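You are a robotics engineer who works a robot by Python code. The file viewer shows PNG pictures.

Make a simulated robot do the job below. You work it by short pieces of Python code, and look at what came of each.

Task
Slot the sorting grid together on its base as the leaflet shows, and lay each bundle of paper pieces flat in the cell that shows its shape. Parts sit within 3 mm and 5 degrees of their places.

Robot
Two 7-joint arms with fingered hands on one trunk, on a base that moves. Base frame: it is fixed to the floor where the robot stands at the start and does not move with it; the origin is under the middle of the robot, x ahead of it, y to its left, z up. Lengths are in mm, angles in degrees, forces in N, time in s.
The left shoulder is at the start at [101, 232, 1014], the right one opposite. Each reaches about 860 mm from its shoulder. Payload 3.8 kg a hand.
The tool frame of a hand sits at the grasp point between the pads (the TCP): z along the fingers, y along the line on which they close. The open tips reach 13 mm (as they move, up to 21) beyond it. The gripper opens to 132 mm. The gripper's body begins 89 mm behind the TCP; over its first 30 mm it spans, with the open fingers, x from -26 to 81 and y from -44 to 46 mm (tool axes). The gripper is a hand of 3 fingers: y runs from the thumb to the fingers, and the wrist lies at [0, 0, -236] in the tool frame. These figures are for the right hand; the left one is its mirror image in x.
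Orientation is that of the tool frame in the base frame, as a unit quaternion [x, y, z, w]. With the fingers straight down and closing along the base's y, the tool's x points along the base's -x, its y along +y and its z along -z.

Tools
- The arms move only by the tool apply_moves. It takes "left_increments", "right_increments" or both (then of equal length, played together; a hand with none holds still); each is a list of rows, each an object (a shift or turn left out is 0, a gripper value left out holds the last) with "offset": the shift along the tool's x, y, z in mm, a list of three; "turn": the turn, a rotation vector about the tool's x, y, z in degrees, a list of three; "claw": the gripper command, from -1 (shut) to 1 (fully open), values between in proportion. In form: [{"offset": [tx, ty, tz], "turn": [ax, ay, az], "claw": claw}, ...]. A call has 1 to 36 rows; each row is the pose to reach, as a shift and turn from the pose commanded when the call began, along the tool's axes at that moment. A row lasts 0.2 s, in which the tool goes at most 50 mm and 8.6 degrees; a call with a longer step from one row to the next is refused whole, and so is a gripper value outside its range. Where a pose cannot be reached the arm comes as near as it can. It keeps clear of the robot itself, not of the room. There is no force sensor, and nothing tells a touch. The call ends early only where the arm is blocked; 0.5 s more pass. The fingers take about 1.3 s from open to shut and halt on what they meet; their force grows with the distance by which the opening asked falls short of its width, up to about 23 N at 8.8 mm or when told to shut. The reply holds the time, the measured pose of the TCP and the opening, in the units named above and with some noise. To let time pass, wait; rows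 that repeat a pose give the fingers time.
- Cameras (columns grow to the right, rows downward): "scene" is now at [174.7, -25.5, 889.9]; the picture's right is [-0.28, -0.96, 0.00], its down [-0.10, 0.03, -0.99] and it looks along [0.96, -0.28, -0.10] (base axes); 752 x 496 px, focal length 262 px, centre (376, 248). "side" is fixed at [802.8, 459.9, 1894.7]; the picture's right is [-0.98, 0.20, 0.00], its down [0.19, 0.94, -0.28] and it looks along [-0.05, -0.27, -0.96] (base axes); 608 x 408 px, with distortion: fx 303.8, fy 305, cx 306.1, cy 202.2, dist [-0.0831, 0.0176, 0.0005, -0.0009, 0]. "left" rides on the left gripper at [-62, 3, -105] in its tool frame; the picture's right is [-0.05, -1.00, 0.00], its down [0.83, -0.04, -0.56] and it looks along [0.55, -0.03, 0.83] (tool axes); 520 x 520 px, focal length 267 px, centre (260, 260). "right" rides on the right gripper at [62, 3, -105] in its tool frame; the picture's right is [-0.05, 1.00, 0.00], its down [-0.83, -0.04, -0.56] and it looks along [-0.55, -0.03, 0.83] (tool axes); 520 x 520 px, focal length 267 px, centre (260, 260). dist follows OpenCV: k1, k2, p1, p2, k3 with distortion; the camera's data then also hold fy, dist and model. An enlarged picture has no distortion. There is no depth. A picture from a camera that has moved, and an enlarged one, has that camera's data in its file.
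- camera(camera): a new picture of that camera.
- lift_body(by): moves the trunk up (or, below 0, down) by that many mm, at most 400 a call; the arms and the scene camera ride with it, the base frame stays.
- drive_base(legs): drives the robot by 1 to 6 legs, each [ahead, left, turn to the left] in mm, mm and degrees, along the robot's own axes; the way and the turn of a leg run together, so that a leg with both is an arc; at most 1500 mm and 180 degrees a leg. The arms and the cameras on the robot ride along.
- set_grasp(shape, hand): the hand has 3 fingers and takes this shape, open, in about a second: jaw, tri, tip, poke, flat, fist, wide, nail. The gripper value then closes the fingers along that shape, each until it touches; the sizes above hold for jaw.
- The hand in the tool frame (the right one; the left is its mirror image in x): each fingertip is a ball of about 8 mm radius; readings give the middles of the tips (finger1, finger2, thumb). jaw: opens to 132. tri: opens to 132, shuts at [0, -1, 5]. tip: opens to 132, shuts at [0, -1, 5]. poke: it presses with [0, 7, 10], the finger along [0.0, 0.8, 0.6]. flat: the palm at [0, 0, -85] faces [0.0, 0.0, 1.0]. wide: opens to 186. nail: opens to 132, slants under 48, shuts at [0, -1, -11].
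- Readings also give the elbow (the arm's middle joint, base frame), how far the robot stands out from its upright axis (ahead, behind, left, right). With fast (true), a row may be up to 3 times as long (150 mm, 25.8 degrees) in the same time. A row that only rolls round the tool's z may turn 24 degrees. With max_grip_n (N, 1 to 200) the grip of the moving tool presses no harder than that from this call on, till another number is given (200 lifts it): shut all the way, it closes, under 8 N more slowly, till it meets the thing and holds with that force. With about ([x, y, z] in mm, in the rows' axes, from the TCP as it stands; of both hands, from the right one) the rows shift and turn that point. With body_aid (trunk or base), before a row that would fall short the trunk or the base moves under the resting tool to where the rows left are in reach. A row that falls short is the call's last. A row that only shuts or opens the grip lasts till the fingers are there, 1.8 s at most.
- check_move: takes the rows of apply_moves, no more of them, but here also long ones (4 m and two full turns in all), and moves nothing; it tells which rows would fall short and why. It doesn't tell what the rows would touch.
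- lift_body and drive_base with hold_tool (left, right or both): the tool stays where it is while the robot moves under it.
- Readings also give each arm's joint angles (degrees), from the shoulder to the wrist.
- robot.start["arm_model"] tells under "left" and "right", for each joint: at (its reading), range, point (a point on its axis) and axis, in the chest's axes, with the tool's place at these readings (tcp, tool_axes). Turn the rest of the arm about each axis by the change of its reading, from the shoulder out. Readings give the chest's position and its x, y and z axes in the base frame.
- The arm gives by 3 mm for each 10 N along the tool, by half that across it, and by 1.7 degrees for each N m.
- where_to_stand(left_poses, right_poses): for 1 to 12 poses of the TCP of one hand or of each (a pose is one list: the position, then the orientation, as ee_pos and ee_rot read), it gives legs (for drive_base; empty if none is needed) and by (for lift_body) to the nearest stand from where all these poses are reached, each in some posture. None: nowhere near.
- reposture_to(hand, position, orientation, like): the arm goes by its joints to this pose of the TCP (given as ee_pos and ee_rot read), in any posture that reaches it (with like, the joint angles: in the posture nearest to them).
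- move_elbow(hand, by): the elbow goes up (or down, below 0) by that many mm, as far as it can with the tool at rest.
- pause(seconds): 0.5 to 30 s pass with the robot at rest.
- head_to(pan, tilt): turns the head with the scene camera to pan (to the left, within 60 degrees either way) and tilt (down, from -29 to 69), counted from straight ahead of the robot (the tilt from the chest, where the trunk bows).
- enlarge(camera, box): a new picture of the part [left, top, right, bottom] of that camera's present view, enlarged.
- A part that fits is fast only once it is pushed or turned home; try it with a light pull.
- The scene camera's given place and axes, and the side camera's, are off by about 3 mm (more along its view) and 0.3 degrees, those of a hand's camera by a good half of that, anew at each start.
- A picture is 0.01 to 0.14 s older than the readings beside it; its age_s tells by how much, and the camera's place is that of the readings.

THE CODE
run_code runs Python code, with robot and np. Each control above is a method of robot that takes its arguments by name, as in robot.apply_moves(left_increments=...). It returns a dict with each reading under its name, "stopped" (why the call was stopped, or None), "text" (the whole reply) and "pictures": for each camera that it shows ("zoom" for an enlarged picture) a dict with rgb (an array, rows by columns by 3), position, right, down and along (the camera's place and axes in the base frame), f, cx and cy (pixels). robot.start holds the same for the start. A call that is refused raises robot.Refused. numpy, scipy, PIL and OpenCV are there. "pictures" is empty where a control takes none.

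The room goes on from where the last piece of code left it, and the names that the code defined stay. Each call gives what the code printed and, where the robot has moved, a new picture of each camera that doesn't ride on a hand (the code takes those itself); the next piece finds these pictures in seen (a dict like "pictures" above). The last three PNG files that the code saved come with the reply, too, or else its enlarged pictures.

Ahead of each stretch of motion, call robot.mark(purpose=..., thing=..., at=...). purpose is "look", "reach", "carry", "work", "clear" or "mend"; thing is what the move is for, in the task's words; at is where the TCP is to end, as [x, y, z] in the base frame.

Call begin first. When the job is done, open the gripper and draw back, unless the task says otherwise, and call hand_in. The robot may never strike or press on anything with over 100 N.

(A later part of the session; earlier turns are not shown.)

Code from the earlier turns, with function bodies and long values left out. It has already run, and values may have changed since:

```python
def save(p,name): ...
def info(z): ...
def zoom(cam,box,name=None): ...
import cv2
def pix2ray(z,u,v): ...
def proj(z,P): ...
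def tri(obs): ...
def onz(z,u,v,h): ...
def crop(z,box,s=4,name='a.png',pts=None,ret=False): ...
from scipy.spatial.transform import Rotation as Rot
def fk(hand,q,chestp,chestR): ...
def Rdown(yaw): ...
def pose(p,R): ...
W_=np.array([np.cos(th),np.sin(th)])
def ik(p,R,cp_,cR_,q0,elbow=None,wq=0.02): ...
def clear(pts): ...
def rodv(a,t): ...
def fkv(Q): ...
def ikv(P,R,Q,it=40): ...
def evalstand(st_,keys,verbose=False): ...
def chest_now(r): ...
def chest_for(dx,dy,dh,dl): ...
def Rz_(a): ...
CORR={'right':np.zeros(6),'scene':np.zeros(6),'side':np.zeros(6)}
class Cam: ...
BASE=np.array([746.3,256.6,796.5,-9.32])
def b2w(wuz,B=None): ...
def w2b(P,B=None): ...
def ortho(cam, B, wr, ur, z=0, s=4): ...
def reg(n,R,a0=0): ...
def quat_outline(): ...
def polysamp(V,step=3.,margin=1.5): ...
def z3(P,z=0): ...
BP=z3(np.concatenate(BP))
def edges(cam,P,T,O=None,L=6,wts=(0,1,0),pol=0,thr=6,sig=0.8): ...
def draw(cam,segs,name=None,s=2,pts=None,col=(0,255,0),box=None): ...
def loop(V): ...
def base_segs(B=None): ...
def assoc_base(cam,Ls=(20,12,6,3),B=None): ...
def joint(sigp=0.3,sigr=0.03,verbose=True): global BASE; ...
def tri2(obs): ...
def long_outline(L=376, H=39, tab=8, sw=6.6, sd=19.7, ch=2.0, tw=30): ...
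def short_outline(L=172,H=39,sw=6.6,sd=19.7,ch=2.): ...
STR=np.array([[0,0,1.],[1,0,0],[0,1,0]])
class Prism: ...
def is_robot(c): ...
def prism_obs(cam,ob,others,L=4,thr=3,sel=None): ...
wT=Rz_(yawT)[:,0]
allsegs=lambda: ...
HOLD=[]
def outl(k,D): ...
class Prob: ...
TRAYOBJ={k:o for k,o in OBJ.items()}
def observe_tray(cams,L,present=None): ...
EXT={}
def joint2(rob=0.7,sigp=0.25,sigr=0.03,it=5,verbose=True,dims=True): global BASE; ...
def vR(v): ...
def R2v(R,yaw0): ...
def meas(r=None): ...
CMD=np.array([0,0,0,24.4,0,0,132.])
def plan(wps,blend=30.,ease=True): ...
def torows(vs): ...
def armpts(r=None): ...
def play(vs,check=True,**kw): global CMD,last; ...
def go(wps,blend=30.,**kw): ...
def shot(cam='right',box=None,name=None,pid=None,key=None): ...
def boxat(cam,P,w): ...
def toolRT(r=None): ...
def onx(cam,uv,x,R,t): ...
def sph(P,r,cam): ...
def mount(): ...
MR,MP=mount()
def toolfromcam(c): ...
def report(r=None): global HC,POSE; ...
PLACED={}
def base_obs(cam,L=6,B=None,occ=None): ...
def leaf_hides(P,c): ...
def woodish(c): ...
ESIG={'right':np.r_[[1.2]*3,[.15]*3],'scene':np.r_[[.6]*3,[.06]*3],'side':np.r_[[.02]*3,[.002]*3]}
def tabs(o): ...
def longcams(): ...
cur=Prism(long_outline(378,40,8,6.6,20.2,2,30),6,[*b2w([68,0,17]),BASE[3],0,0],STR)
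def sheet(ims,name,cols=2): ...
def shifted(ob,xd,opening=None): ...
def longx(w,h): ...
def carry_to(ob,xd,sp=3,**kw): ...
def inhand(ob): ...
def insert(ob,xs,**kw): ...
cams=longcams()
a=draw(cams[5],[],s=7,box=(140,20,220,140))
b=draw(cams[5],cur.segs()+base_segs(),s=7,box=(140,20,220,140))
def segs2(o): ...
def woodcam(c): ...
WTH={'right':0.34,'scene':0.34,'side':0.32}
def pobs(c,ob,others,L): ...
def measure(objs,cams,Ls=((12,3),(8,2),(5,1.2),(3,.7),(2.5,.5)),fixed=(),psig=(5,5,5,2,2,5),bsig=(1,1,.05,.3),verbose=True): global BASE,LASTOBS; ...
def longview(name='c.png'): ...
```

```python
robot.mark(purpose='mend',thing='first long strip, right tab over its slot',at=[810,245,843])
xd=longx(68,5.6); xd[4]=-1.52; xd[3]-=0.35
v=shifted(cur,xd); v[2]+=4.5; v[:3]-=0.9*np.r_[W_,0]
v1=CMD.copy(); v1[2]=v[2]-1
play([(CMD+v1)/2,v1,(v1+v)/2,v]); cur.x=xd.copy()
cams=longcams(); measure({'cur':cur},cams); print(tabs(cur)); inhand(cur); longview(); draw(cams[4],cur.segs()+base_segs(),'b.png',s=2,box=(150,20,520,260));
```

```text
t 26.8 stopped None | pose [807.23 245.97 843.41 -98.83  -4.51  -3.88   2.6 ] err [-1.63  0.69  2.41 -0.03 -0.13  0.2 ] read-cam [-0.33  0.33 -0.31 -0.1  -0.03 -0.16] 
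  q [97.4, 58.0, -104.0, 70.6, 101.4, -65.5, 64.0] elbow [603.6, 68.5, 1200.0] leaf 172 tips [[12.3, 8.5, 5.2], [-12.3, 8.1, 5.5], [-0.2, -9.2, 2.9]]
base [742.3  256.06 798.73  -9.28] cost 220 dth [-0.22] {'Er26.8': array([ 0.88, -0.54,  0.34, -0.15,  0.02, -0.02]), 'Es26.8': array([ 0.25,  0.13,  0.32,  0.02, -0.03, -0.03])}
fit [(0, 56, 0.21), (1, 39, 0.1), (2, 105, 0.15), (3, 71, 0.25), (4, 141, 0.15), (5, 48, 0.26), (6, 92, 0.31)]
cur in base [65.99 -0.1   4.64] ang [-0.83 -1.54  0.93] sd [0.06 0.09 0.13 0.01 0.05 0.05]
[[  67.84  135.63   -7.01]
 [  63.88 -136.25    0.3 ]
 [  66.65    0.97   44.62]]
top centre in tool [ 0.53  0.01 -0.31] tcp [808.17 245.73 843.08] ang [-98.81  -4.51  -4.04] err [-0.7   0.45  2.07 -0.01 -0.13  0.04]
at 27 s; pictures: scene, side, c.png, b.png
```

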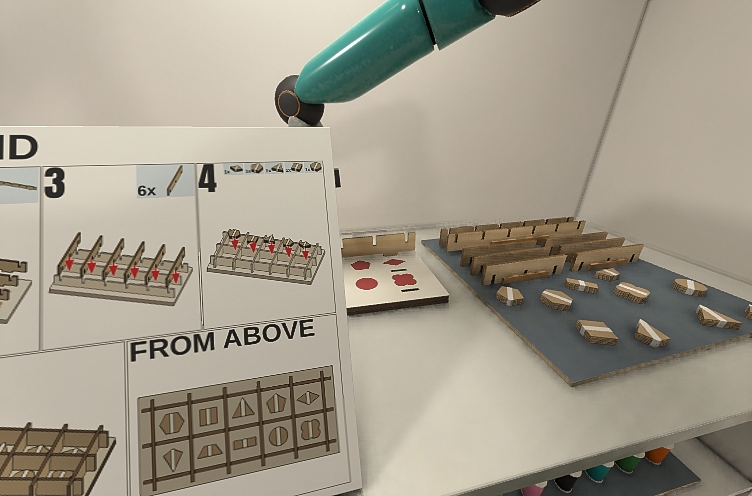

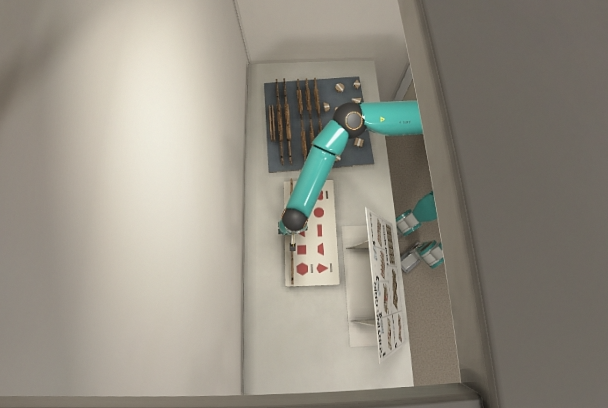

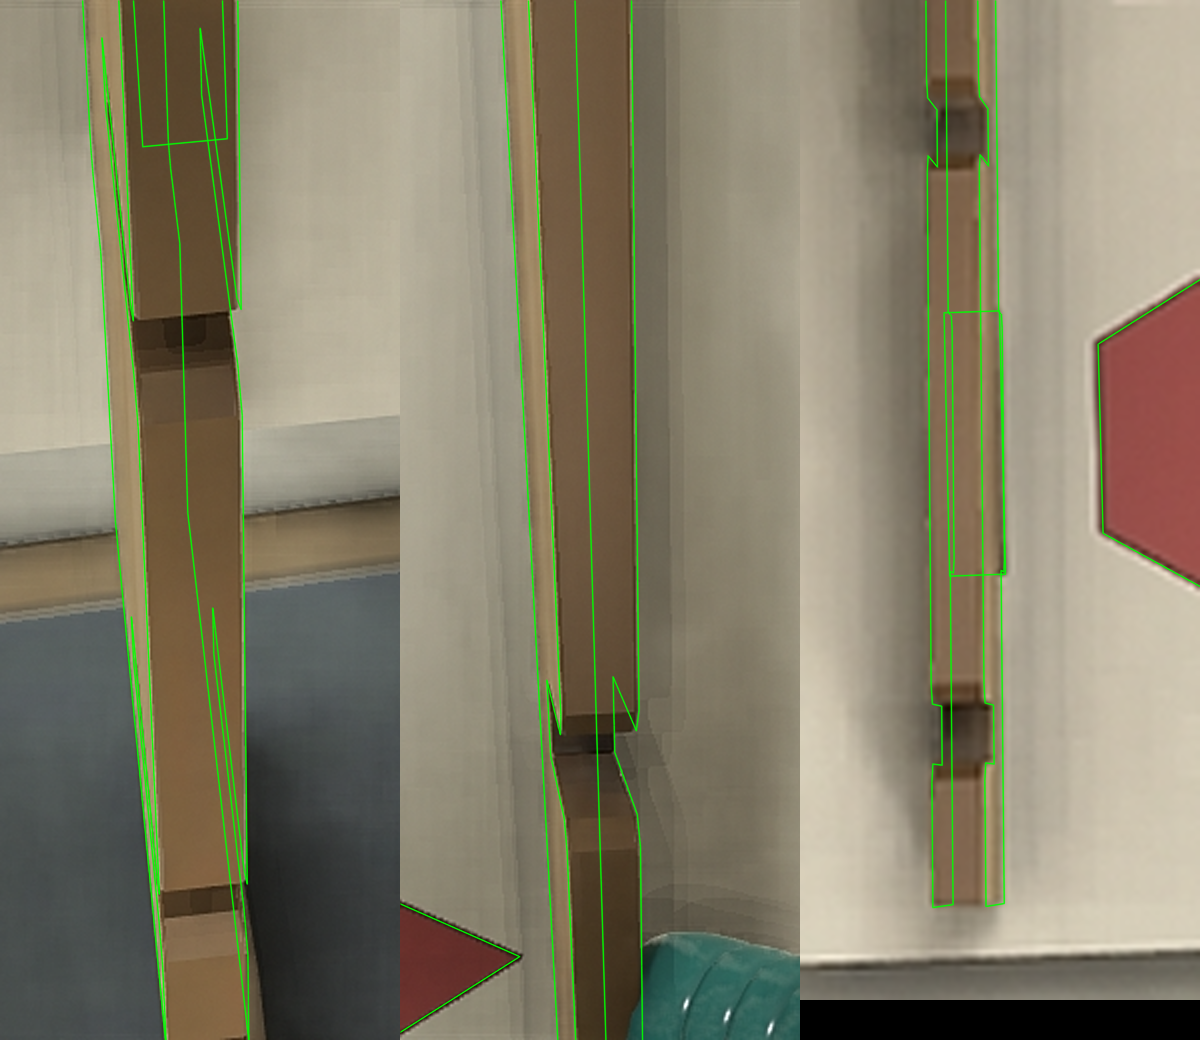

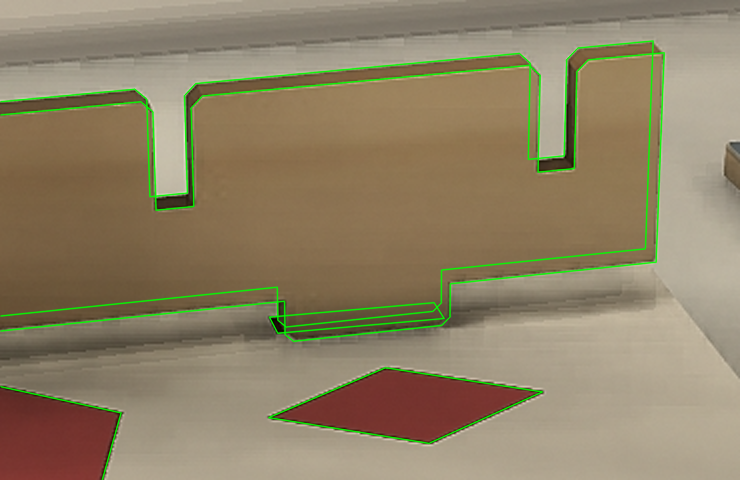

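```python
Wb=np.r_[Rz_(BASE[3])[:,0]]; Ub=np.r_[Rz_(BASE[3])[:,1]]
def nudge(dw=0,du=0,dz=0,dyaw=0,drx=0,dry=0,base=None):
    v=(CMD if base is None else base).copy(); v[:3]+=dw*Wb+du*Ub+[0,0,dz]; v[3:6]+=[dyaw,drx,dry]; return v
play([nudge(0.3,0,1.2),nudge(1.3,0,1.5),nudge(2.3,0,1.5)])
cur.x=longx(67.5,5.8); cur.x[3:]+=[-0.2,-1.54,0.5]
cams=longcams(); measure({'cur':cur},cams); print(tabs(cur)); inhand(cur); longview(); draw(cams[4],cur.segs()+base_segs(),'b.png',s=2,box=(150,20,520,260));
```

```text
t 27.6 stopped None | pose [809.16 244.91 844.02 -98.82  -4.45  -3.81   2.9 ] err [-1.97  0.    1.51 -0.02 -0.07  0.27] read-cam [ 1.64  0.09 -0.62  0.05  0.   -0.16] 
  q [97.4, 58.0, -103.8, 70.0, 101.6, -65.7, 63.4] elbow [603.1, 66.2, 1198.7] leaf 174 tips [[12.3, 8.5, 5.2], [-12.3, 8.1, 5.5], [-0.2, -9.2, 2.9]]
base [742.31 256.04 798.73  -9.27] cost 216 dth [-0.24] {'Er27.6': array([ 1.4 , -0.1 ,  0.11, -0.1 ,  0.08,  0.01]), 'Es27.6': array([ 0.23,  0.02,  0.36,  0.  , -0.01, -0.02])}
fit [(0, 55, 0.15), (1, 38, 0.14), (2, 93, 0.17), (3, 59, 0.23), (4, 132, 0.12), (5, 49, 0.25), (6, 100, 0.4)]
cur in base [68.38 -0.26  5.59] ang [ 0.01 -0.32  1.38] sd [0.05 0.09 0.12 0.01 0.05 0.05]
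[[  68.16  135.7    -3.15]
 [  68.21 -136.3    -1.66]
 [  69.34   -0.04   45.58]]
top centre in tool [ 0.4   0.02 -0.22] tcp [810.67 244.43 844.11] ang [-98.78  -4.52  -3.92] err [-0.46 -0.47  1.61  0.01 -0.14  0.17]
at 28 s; pictures: scene, side, c.png, b.png
```

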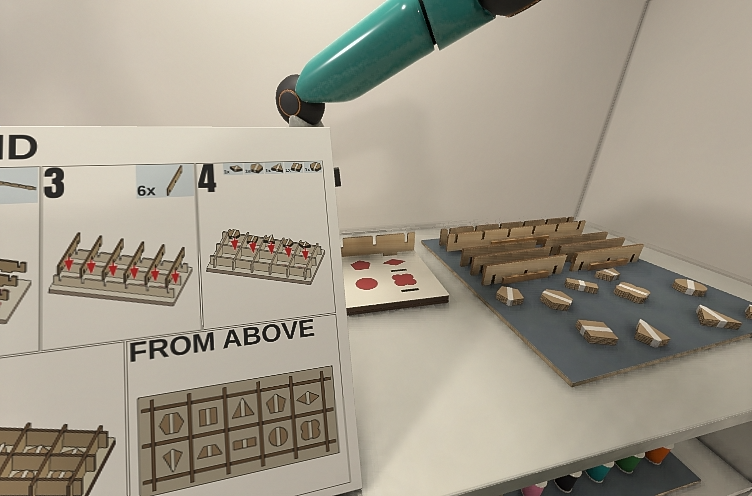

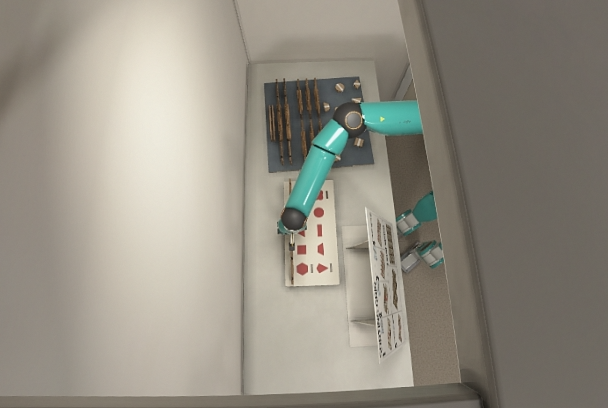

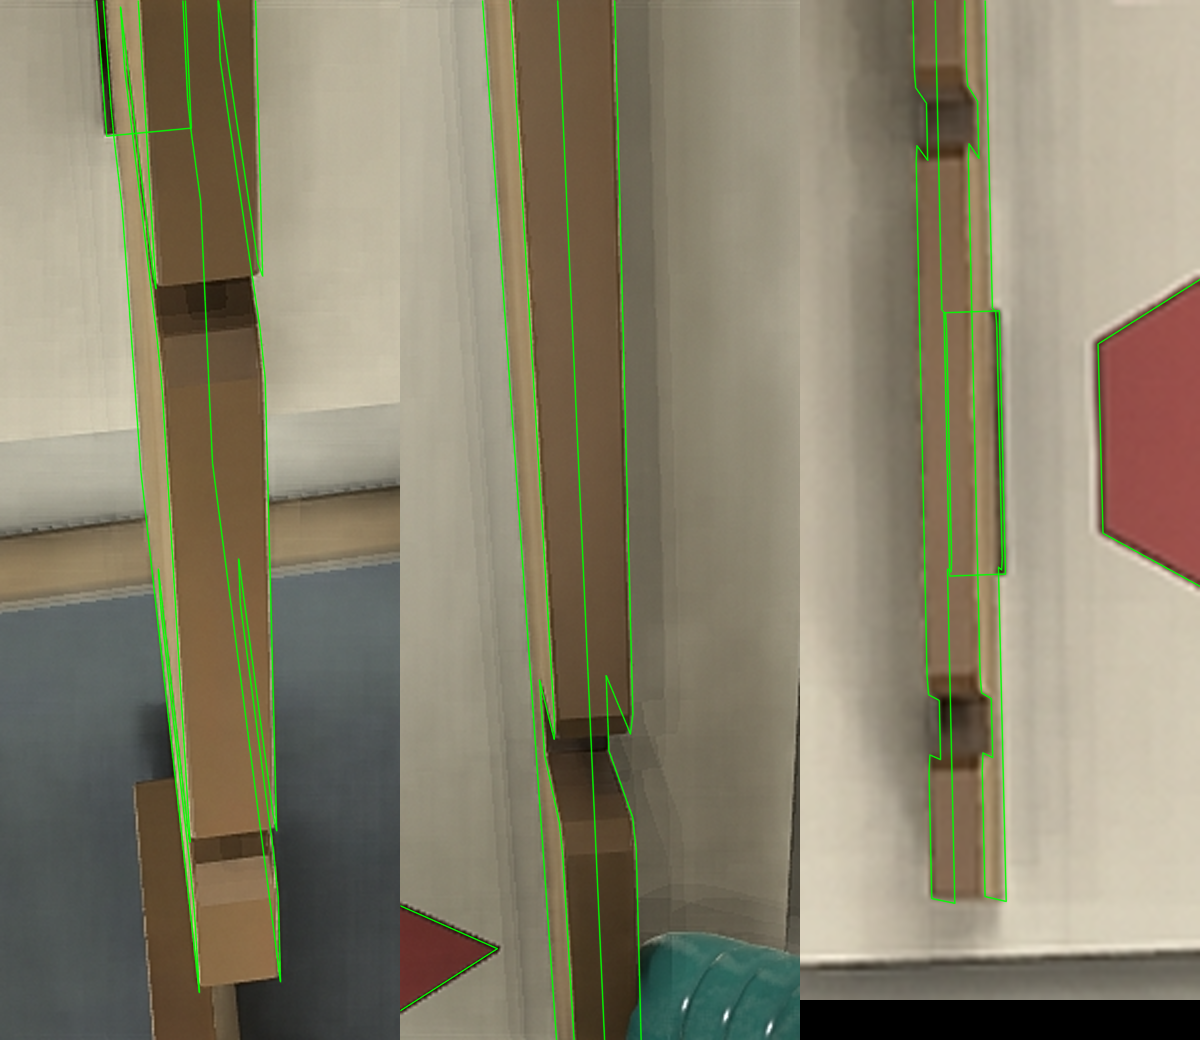

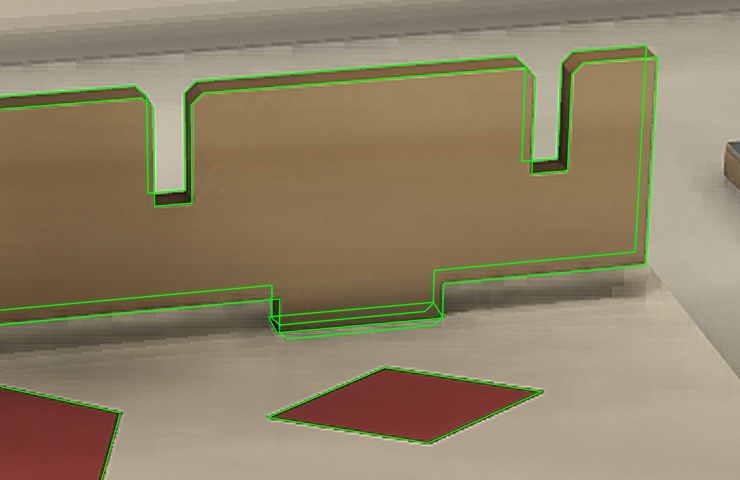

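```python
robot.mark(purpose='work',thing='first long strip, pressed home',at=[810,245,838])
play([nudge(-0.1,0.1,-2),nudge(-0.2,0.2,-4.5),nudge(-0.2,0.2,-7),nudge(-0.2,0.2,-9),nudge(-0.2,0.2,-10.5)])
cur.x=longx(68,0.3)
cams=longcams(); measure({'cur':cur},cams); print(tabs(cur)); inhand(cur); longview(); draw(cams[4],[],'b.png',s=2,box=(150,20,520,260));
```

```text
t 28.8 stopped None | pose [811.   243.11 839.1  -98.88  -4.63  -3.78   2.5 ] err [ 0.04 -2.03  7.1  -0.09 -0.24  0.3 ] read-cam [-0.    2.39 -0.4   0.11 -0.13 -0.  ] 
  q [96.4, 57.4, -103.6, 69.0, 101.3, -65.1, 63.1] elbow [602.4, 68.2, 1196.0] leaf 172 tips [[12.3, 8.5, 5.2], [-12.3, 8.1, 5.5], [-0.2, -9.2, 2.9]]
base [742.33 256.05 798.73  -9.28] cost 205 dth [-0.23] {'Er28.8': array([ 0.15, -1.99, -0.07, -0.04,  0.06, -0.04]), 'Es28.8': array([ 0.21, -0.04,  0.38,  0.01, -0.01, -0.02])}
fit [(0, 54, 0.08), (1, 37, 0.13), (2, 100, 0.11), (3, 59, 0.23), (4, 129, 0.12), (5, 47, 0.18), (6, 111, 0.23)]
cur in base [68.21  0.21 -0.1 ] ang [-0.02 -0.09  3.32] sd [0.05 0.09 0.12 0.01 0.05 0.05]
[[  67.8   136.2    -8.29]
 [  67.69 -135.8    -7.88]
 [  70.53    0.27   39.83]]
top centre in tool [ 0.38  0.27 -0.55] tcp [811.69 244.56 838.02] ang [-98.82  -4.66  -3.83] err [ 0.72 -0.57  6.02 -0.02 -0.27  0.25]
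at 29 s; pictures: scene, side, c.png, b.png
```

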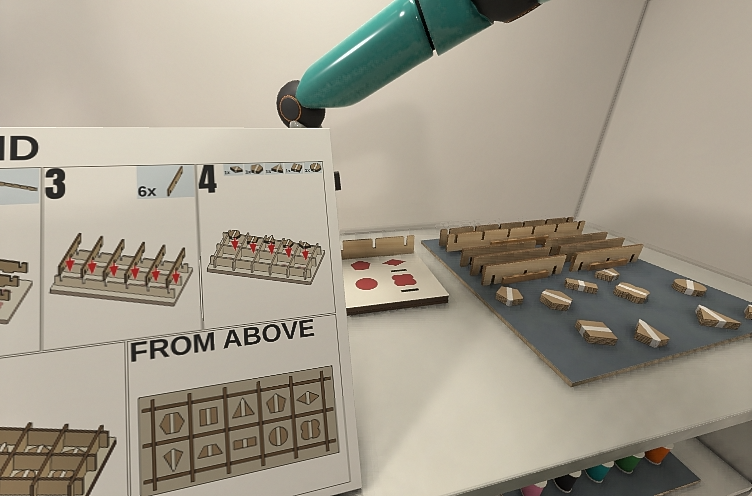

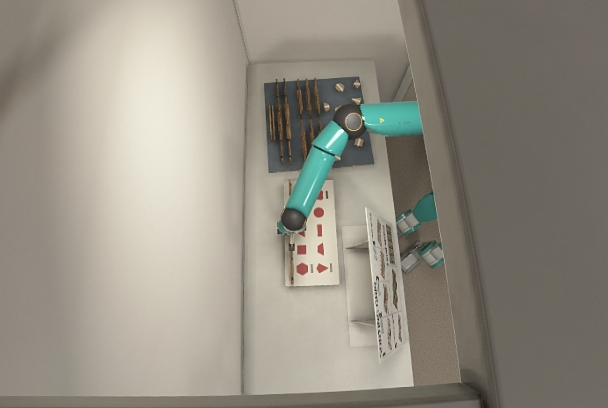

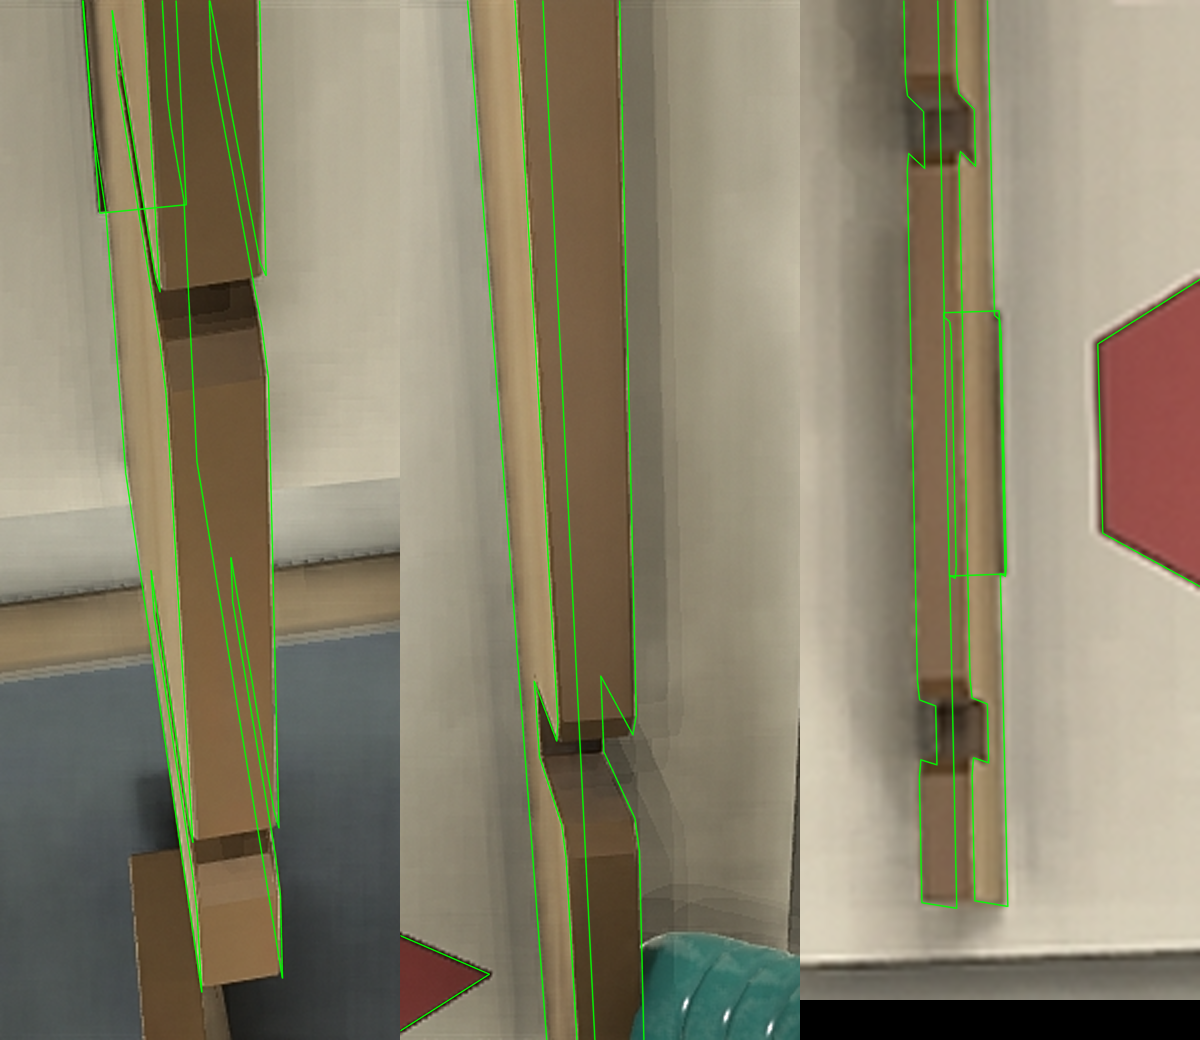

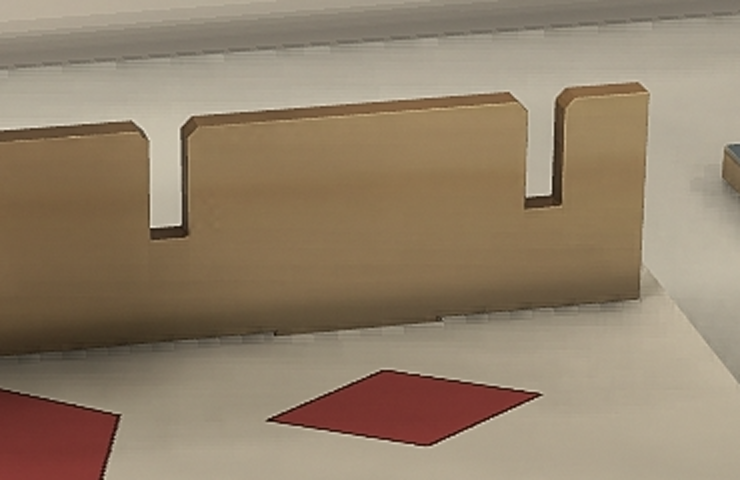

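```python
play([nudge(-1.2,0,0),nudge(-2.5,0,0),nudge(-2.5,0,0)])
cur.x=longx(68,0); cur.x[5]=0.7
cams=longcams(); measure({'cur':cur},cams); print(tabs(cur)); inhand(cur)
PRESS=CMD.copy()
play([nudge(0.4,0,3),nudge(0.8,0,6),nudge(0.8,0,7)])
cur.x=longx(68,1); cur.x[5]=0.3
cams=longcams(); measure({'cur':cur},cams); print(tabs(cur)); inhand(cur); draw(cams[4],[],'b.png',s=2,box=(150,20,520,260));
```

```text
t 29.6 stopped None | pose [809.17 244.7  838.01 -98.79  -4.92  -3.68   2.5 ] err [ 0.67 -0.84  6.    0.01 -0.54  0.4 ] read-cam [ 1.13  1.3   0.79 -0.15  0.08 -0.01] 
  q [96.6, 57.8, -103.6, 70.2, 100.8, -64.9, 64.0] elbow [601.9, 68.0, 1198.4] leaf 171 tips [[12.3, 8.5, 5.2], [-12.3, 8.1, 5.5], [-0.2, -9.2, 2.9]]
base [742.31 256.04 798.73  -9.27] cost 242 dth [-0.24] {'Er29.6': array([ 0.5 , -0.7 , -0.05, -0.16, -0.03, -0.03]), 'Es29.6': array([ 0.13, -0.07,  0.28, -0.  , -0.01, -0.02])}
fit [(0, 49, 0.27), (1, 40, 0.33), (2, 91, 0.21), (3, 56, 0.25), (4, 129, 0.13), (5, 45, 0.26), (6, 81, 0.45)]
cur in base [68.14  0.18 -0.16] ang [-0.03 -0.07  0.33] sd [0.06 0.1  0.12 0.01 0.05 0.05]
[[  68.16  136.17   -8.32]
 [  68.03 -135.83   -8.01]
 [  68.37    0.23   39.84]]
top centre in tool [ 0.3   0.17 -0.73] tcp [809.66 244.91 837.85] ang [-98.79  -4.87  -3.83] err [ 1.16 -0.62  5.84  0.01 -0.48  0.25]
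t 30.5 stopped None | pose [807.39 245.24 840.87 -98.87  -4.66  -3.75   2.4 ] err [-1.9  -0.17  1.87 -0.07 -0.28  0.33] read-cam [ 1.51  1.26 -0.47  0.09 -0.02 -0.11] 
  q [96.9, 58.0, -103.5, 70.5, 100.9, -65.4, 64.0] elbow [604.5, 65.8, 1198.8] leaf 172 tips [[12.3, 8.5, 5.2], [-12.3, 8.1, 5.5], [-0.2, -9.2, 2.9]]
base [742.31 256.04 798.73  -9.28] cost 248 dth [-0.23] {'Er30.5': array([ 1.59, -0.74,  0.16, -0.13,  0.07, -0.12]), 'Es30.5': array([ 0.18,  0.01,  0.35,  0.  , -0.01, -0.02])}
fit [(0, 54, 0.24), (1, 37, 0.3), (2, 96, 0.25), (3, 54, 0.27), (4, 131, 0.13), (5, 45, 0.17), (6, 87, 0.52)]
cur in base [67.59  0.15  2.  ] ang [-0.   -0.36  0.16] sd [0.06 0.1  0.13 0.01 0.06 0.05]
[[  67.57  136.09   -6.84]
 [  67.56 -135.9    -5.15]
 [  67.7     0.39   42.  ]]
top centre in tool [ 0.35 -0.01 -0.17] tcp [809.16 245.16 840.59] ang [-98.74  -4.64  -3.89] err [-0.13 -0.25  1.59  0.06 -0.26  0.19]
at 31 s; pictures: scene, side, b.png
```

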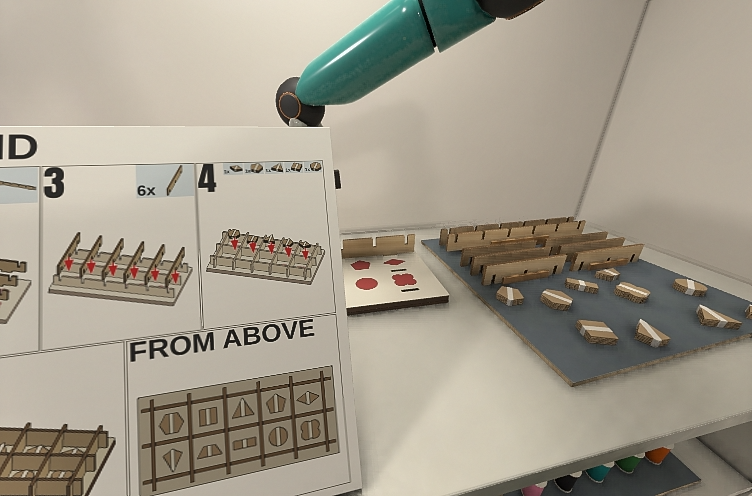

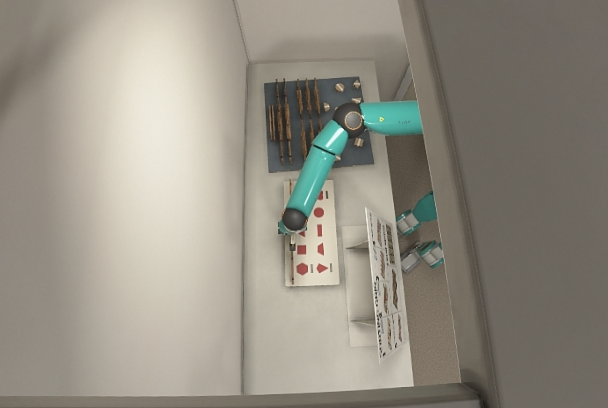

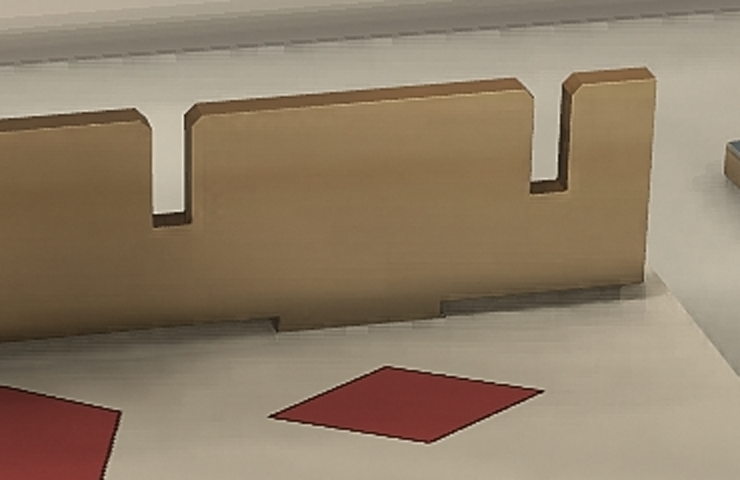

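```python
FREE=CMD.copy()
play([nudge(0.2,0,-2.5),nudge(-0.2,0,-5.5),nudge(-0.8,0,-8.5),nudge(-1.3,0,-11),nudge(-1.3,0,-11),nudge(-1.3,0,-11)])
cur.x=longx(68,0); cur.x[5]=0.5
cams=longcams(); measure({'cur':cur},cams,verbose=False); print(tabs(cur),cur.x[3:]); inhand(cur)
play([nudge(-0.5,0,-6,base=FREE),nudge(0.2,0,-2,base=FREE),nudge(0.3,0,-0.5,base=FREE)])
cur.x=longx(68,1); cur.x[5]=0.3
cams=longcams(); measure({'cur':cur},cams,verbose=False); print(tabs(cur),cur.x[3:]); inhand(cur)
```

```text
t 31.8 stopped None | pose [808.03 245.46 837.71 -98.86  -4.9   -3.76   2.9 ] err [ 0.02 -0.16  9.7  -0.06 -0.52  0.32] read-cam [ 0.07  1.44 -0.01 -0.08 -0.03  0.  ] 
  q [96.3, 57.6, -103.3, 70.0, 100.5, -65.0, 64.1] elbow [605.7, 69.7, 1193.2] leaf 171 tips [[12.3, 8.5, 5.2], [-12.3, 8.1, 5.5], [-0.2, -9.2, 2.9]]
[[  67.58  136.28   -8.32]
 [  67.55 -135.72   -8.07]
 [  67.81    0.32   39.8 ]] [-9.29 -0.05  0.29]
top centre in tool [ 0.09  0.22 -1.19] tcp [809.13 245.27 837.34] ang [-98.87  -4.89  -3.79] err [ 1.13 -0.35  9.34 -0.07 -0.51  0.29]
t 33.6 stopped None | pose [808.91 244.75 840.64 -98.8   -4.64  -3.81   2.6 ] err [-0.67 -0.61  2.14 -0.   -0.25  0.27] read-cam [-0.11  0.95 -0.84  0.03 -0.05 -0.06] 
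  q [96.6, 58.0, -103.0, 70.4, 100.6, -65.6, 64.1] elbow [604.9, 66.8, 1199.4] leaf 172 tips [[12.3, 8.5, 5.2], [-12.3, 8.1, 5.5], [-0.2, -9.2, 2.9]]
[[  67.72  136.25   -6.7 ]
 [  67.76 -135.75   -5.63]
 [  67.39    0.44   41.84]] [-9.28 -0.22 -0.42]
top centre in tool [ 0.24 -0.12 -0.49] tcp [808.99 245.31 840.11] ang [-98.77  -4.63  -3.92] err [-0.59 -0.05  1.61  0.02 -0.24  0.16]
at 34 s; pictures: scene, side, 198_zoom.png, 199_zoom.png, 200_zoom.png
```

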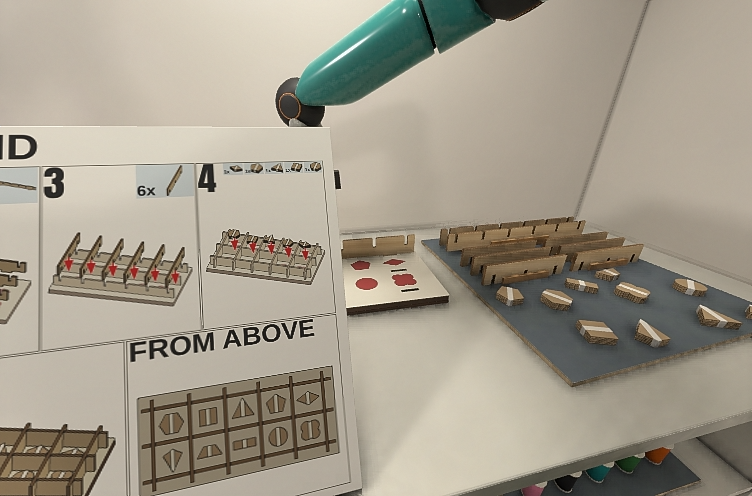

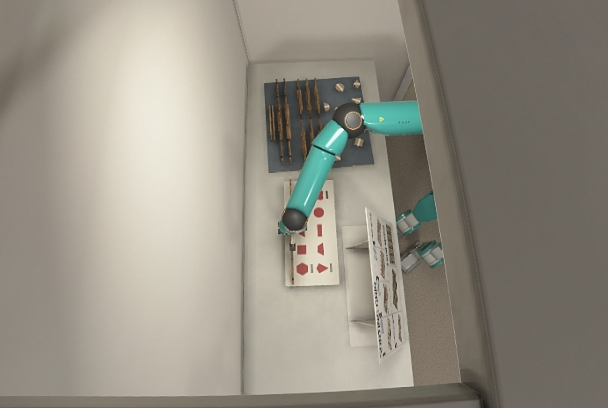

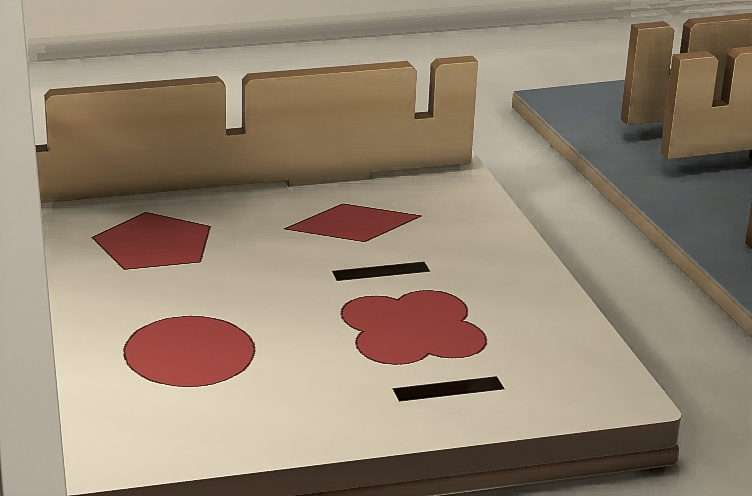

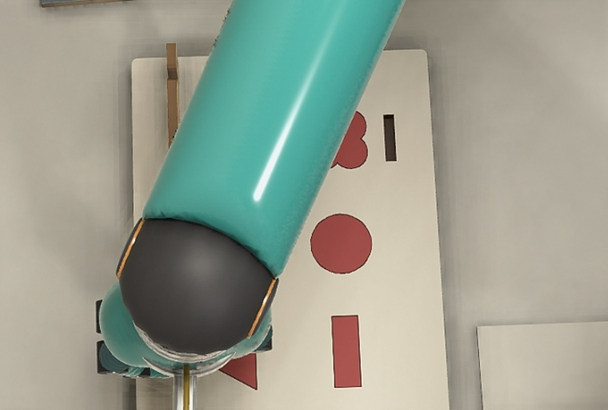

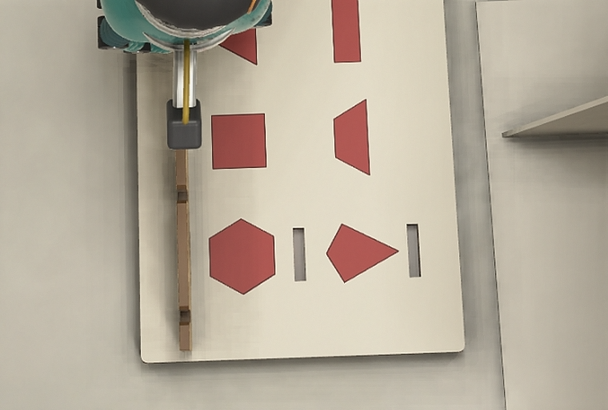

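```python
def tray_cams(): return [shot('right',[160,0,420,260]),shot('right',[0,0,260,260]),shot('right',[150,200,370,420])]
def truetool(c):
    p,Rc=c.pose(); Rt_=Rc@Rot.from_rotvec(np.radians(CORR['right'][3:])).as_matrix().T@MR.T; pt_=p-Rt_@(MP+MR@CORR['right'][:3])
    return np.r_[pt_,R2v(Rt_,CMD[3])]
def locate(cams,objs,occ=(),Ls=((14,4),(8,2),(5,1.2),(3,.7),(2.5,.5))):
    """hand camera pose from things whose places are known"""
    c0=cams[0]; m=meas(); R,p=toolfromcam(c0); E=np.r_[c0.R0.T@(m[:3]-p)*0.75,0,0,0]
    for L,rob in Ls:
        for c in cams: c.extra=E
        pb=Prob(); pb.add('E',E,None,np.r_[[2]*3,[.15]*3]); n=0
        for c in cams:
            for ob in objs:
                oth=[j for j in list(objs)+list(occ) if j is not ob]
                o=pobs(c,ob,oth,L) if L>3 else prism_obs(c,ob,oth,L=L)
                if len(o['idx'])<4: continue
                P=ob.pts()[0][o['idx']]; n+=len(P)
                pb.term(lambda E,c=c,o=o,P=P:np.sum((c.proj(P,CORR[c.kind]+E)-o['m'])*o['n'],1),['E'],rob,min(1,(30/len(P))**.5)/0.6)
        E=pb.solve(3)['E']
    for c in cams: c.extra=E
    EXT[c0.pid]=E; tt=truetool(c0); print('located',n,'pts; tcp',tt,'err',tt-CMD[:6],'vs reading',(tt-m[:6])[:3],'sd',pb.sd['E'][:3]); return tt
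robot.mark(purpose='carry',thing='first long strip',at=[809,245,838])
dn=nudge(0.2,0,-3.4); op=dn.copy(); op[6]=15
play([nudge(0.2,0,-1.8),dn,dn])
robot.mark(purpose='clear',thing='first long strip',at=[809,245,875])
play([op])
cur.x=longx(68,0); cams=longcams(); measure({'cur':cur},cams,verbose=False); print(tabs(cur),cur.x[3:]); PLACED['Lfar']=cur
x=TRAYOBJ['L1'].x; ERR=np.array([0.6,-0.7,2.0,0.2,0,0,0])
g=np.array([x[0],x[1],853.5,x[3]-90,-2,-2,12.])-ERR; g[:3]+=0.5*wT
robot.mark(purpose='reach',thing='second long strip',at=[float(x[0]),float(x[1]),831])
go([(nudge(0,0,45),20,22),(g+[0,0,28,0,0,0,0],47,22),(g,14)])
INTRAY=[k for k in TRAYOBJ if k!='L2']
cams=tray_cams(); tt=locate(cams,[TRAYOBJ[k] for k in INTRAY],HOLD)
draw(cams[0],sum([segs2(TRAYOBJ[k]) for k in ('L1','L0')],[]),'a.png',s=1.5);
```

```text
t 34.3 stopped None | pose [808.18 244.58 839.36 -98.89  -4.7   -3.9    2.6 ] err [-1.6  -0.75  4.25 -0.09 -0.31  0.18] read-cam [-0.08  1.82 -1.56  0.11  0.01  0.03] 
  q [96.3, 57.8, -102.9, 70.0, 100.6, -65.4, 63.8] elbow [604.5, 65.1, 1194.3] leaf 171 tips [[12.3, 8.5, 5.2], [-12.3, 8.1, 5.5], [-0.2, -9.2, 2.9]]
t 35.5 stopped None | pose [809.34 244.71 836.78 -98.8   -4.55  -3.85  14.2 ] err [-0.44 -0.62  1.67 -0.01 -0.16  0.23] read-cam [-0.44  0.39 -0.08  0.03  0.02 -0.03] 
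  q [96.2, 57.7, -103.0, 69.9, 100.6, -65.4, 63.8] elbow [602.8, 68.2, 1194.7] leaf 171 tips [[11.6, 15.1, 5.2], [-12.2, 14.7, 5.5], [-0.3, -17.0, 4.2]]
[[  67.62  136.29   -8.22]
 [  67.61 -135.71   -8.03]
 [  67.72    0.32   39.88]] [-9.28 -0.04  0.13]
t 39.3 stopped None | pose [ 775.13 -208.11  856.25  -96.46   -2.16   -1.98   12.6 ] err [-0.31 -1.77  4.75  0.01 -0.16  0.02] read-cam [ 1.87  1.01 -2.25  0.14  0.02 -0.09] 
  q [76.0, 95.0, -105.2, 54.5, 126.7, -60.5, -3.0] elbow [505.2, -124.1, 1211.6] leaf 357 tips [[11.6, 15.1, 5.2], [-12.3, 13.5, 4.7], [0.1, -16.0, 3.6]]
located 669 pts; tcp [ 776.28 -208.57  855.13  -96.41   -2.18   -2.03] err [ 0.84 -2.23  3.63  0.06 -0.18 -0.03] vs reading [-0.72 -1.47  1.13] sd [0.07 0.11 0.08]
at 39 s; pictures: scene, side, a.png
```

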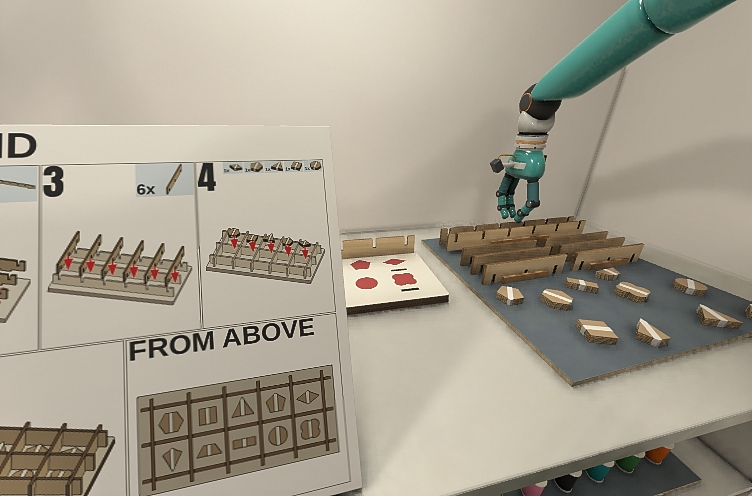

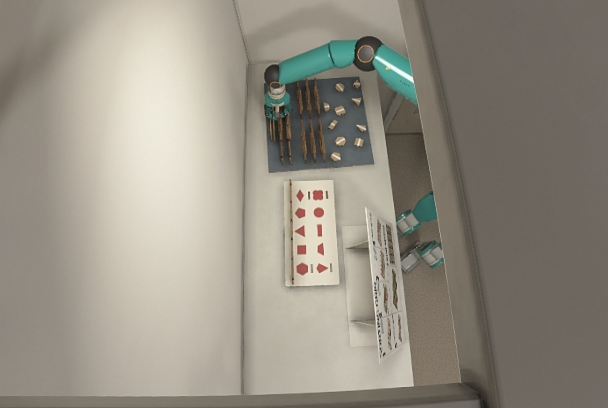

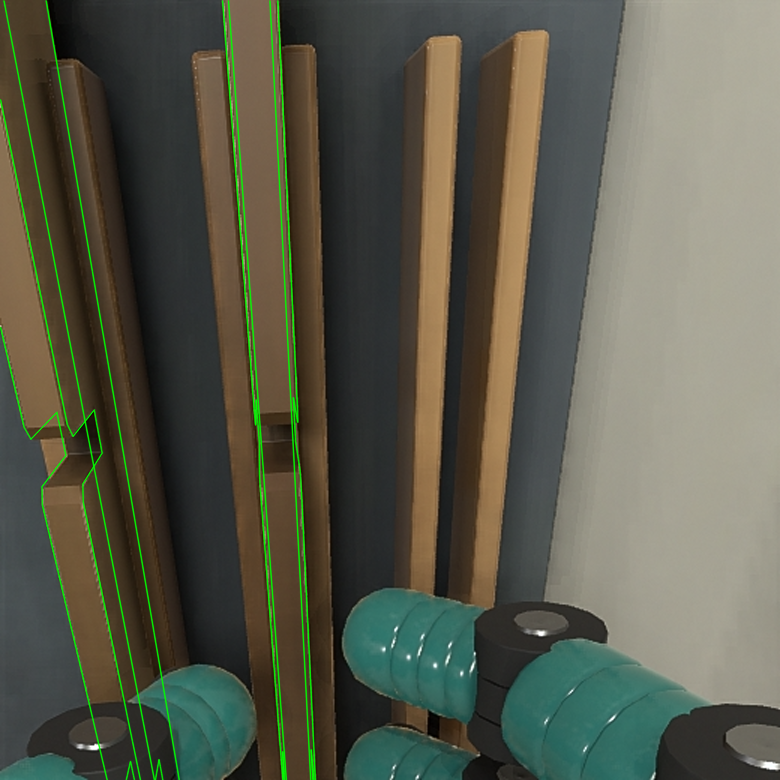

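```python
def grasp_strip(ob,tt,depth=6.,along=0.,o1=12.,o2=8.):
    R,t=ob.RT(); top=R@[along,40,0]+t
    v=CMD.copy(); v[:3]+=top+[0,0,-depth]-tt[:3]; v[3]+=ob.x[3]-90-tt[3]
    a=v.copy(); a[2]+=15; b=v.copy(); b[2]+=8; c=v.copy(); c[2]+=3.5; d=v.copy(); d[2]+=1.; d[6]=o2; v[6]=o2; e=v.copy(); e[6]=0
    return play([a,b,c,d,v,e])
grasp_strip(TRAYOBJ['L1'],tt)
INTRAY=[k for k in TRAYOBJ if k not in('L2','L1')]
cams=tray_cams(); tt=locate(cams,[TRAYOBJ[k] for k in INTRAY],HOLD+[TRAYOBJ['L1']])
print('strip top in tool z',tt[2]-(TRAYOBJ['L1'].x[2]+40))
save(HC.z,'a.png'); c=shot('scene',boxat('scene',CMD[:3]+[0,0,5],126),'b.png'); GH=cams
```

```text
t 41.2 stopped None | pose [ 773.87 -205.68  829.17  -96.38   -2.03   -2.09    7.7 ] err [-0.87 -0.94  1.94 -0.04 -0.03 -0.09] read-cam [ 2.03  3.28  1.13  0.06 -0.11  0.02] 
  q [72.6, 92.8, -104.8, 53.6, 128.5, -57.7, -3.4] elbow [508.5, -123.2, 1196.3] leaf 354 tips [[12.1, 9.1, 3.8], [-11.6, 8.8, 3.9], [0.4, -7.1, 2.7]]
located 289 pts; tcp [ 775.75 -205.39  829.91  -96.38   -2.17   -2.01] err [ 1.   -0.66  2.68 -0.04 -0.17 -0.01] vs reading [-0.15 -2.99 -0.39] sd [0.06 0.12 0.11]
strip top in tool z -6.9526601491777456
at 41 s; pictures: scene, side, a.png, b.png
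```

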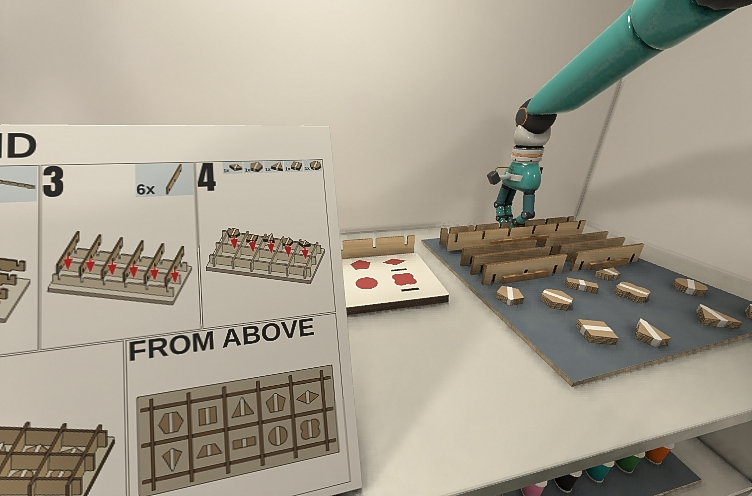

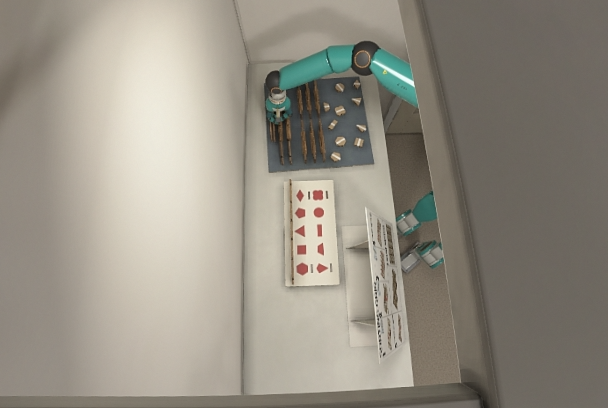

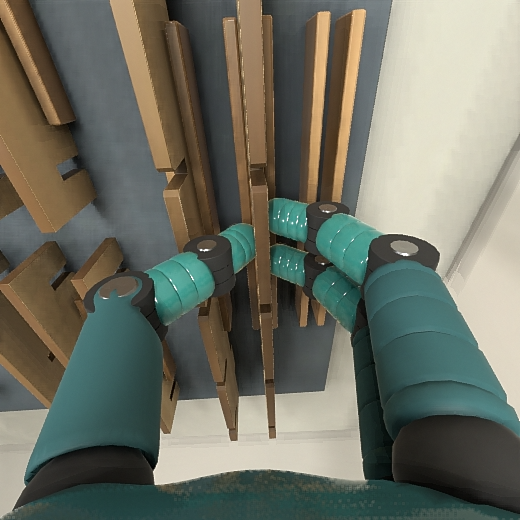

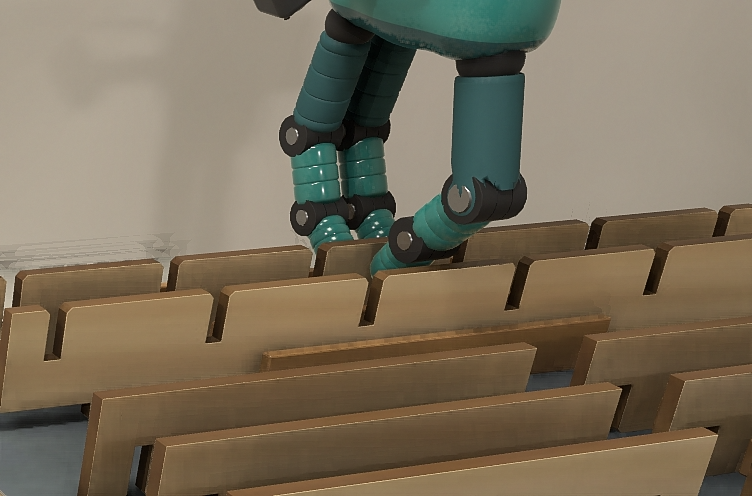

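```python
def carry_long(key,w,h=16,rx=-2.):
    global cur
    G0=CMD.copy(); ob=TRAYOBJ[key]
    cur=Prism(long_outline(378,40,8,6.6,20.2,2,30),6,ob.x,STR); cur.x[4:]=0; cur.zmin=BASE[2]-0.5
    xd=longx(w,h); hv=shifted(cur,xd); hv[4]+=rx; hv[:3]+=Wb*np.sin(np.radians(rx))*0
    up=G0+[0,0,28,0,0,0,0]; up2=G0+[0,0,66,0,0,0,0]; hv2=hv.copy(); hv2[2]=up2[2]
    go([(up,12,5),(up2,30,20),(hv2,47,30),(hv,14)]); cur.x=xd
tgt=b2w([0,0,0]); robot.mark(purpose='carry',thing='second long strip',at=[float(tgt[0]),float(tgt[1]),833])
carry_long('L1',0)
def longcams():
    return [shot('right',[110,0,330,220]),shot('right',[0,0,260,260]),shot('right',[170,270,330,430]),shot('right',[215,350,302,437]),shot('scene',[335,225,461,308]),shot('side',[262,172,363,240]),shot('side',[262,226,363,294]),shot('right',[260,0,520,260])]
def init_hand(cams):
    c0=[c for c in cams if c.kind=='right'][0]; m=meas(); R,p=toolfromcam(c0); E=np.r_[c0.R0.T@(m[:3]-p)*0.7,0,0,0]
    for c in cams:
        if c.kind=='right': c.extra=E
cams=longcams(); init_hand(cams); cur.x[2]-=2
measure({'cur':cur},cams,fixed=list(PLACED.values()),Ls=((20,5),(12,3),(8,2),(5,1.2),(3,.7),(2.5,.5))); print(tabs(cur)); inhand(cur); longview(); draw(cams[4],cur.segs()+base_segs(),'b.png',s=1.5);
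```

```text
t 45.0 stopped None | pose [741.6  258.02 844.51 -99.24  -3.86  -1.97   6.8 ] err [-0.   -0.32 -0.59  0.1   0.14  0.03] read-cam [ 0.2   0.78  1.09  0.07 -0.03  0.01] 
  q [97.9, 64.3, -102.3, 89.9, 95.0, -63.9, 78.5] elbow [595.2, 36.9, 1212.5] leaf 137 tips [[12.1, 9.1, 3.8], [-11.6, 8.8, 3.9], [0.4, -7.1, 2.7]]
base [742.3  256.05 798.73  -9.29] cost 229 dth [-0.24] {'Er45.0': array([ 0.98,  0.2 , -1.02, -0.1 ,  0.05, -0.03]), 'Es45.0': array([ 0.1 , -0.07,  0.34, -0.02,  0.01, -0.01])}
fit [(0, 54, 0.11), (1, 35, 0.09), (2, 99, 0.17), (3, 67, 0.21), (4, 147, 0.19), (5, 63, 0.16), (6, 130, 0.14), (7, 17, 0.17)]
cur in base [-0.36  0.1  14.14] ang [0.15 0.06 1.39] sd [0.05 0.09 0.12 0.01 0.05 0.04]
[[  -0.92  136.1     6.28]
 [  -0.18 -135.89    5.99]
 [   0.61    0.06   54.12]]
top centre in tool [-2.23  1.08 -7.08] tcp [742.64 258.05 845.64] ang [-99.19  -3.89  -2.08] err [ 1.03 -0.29  0.54  0.15  0.11 -0.08]
at 45 s; pictures: scene, side, c.png, b.png
```

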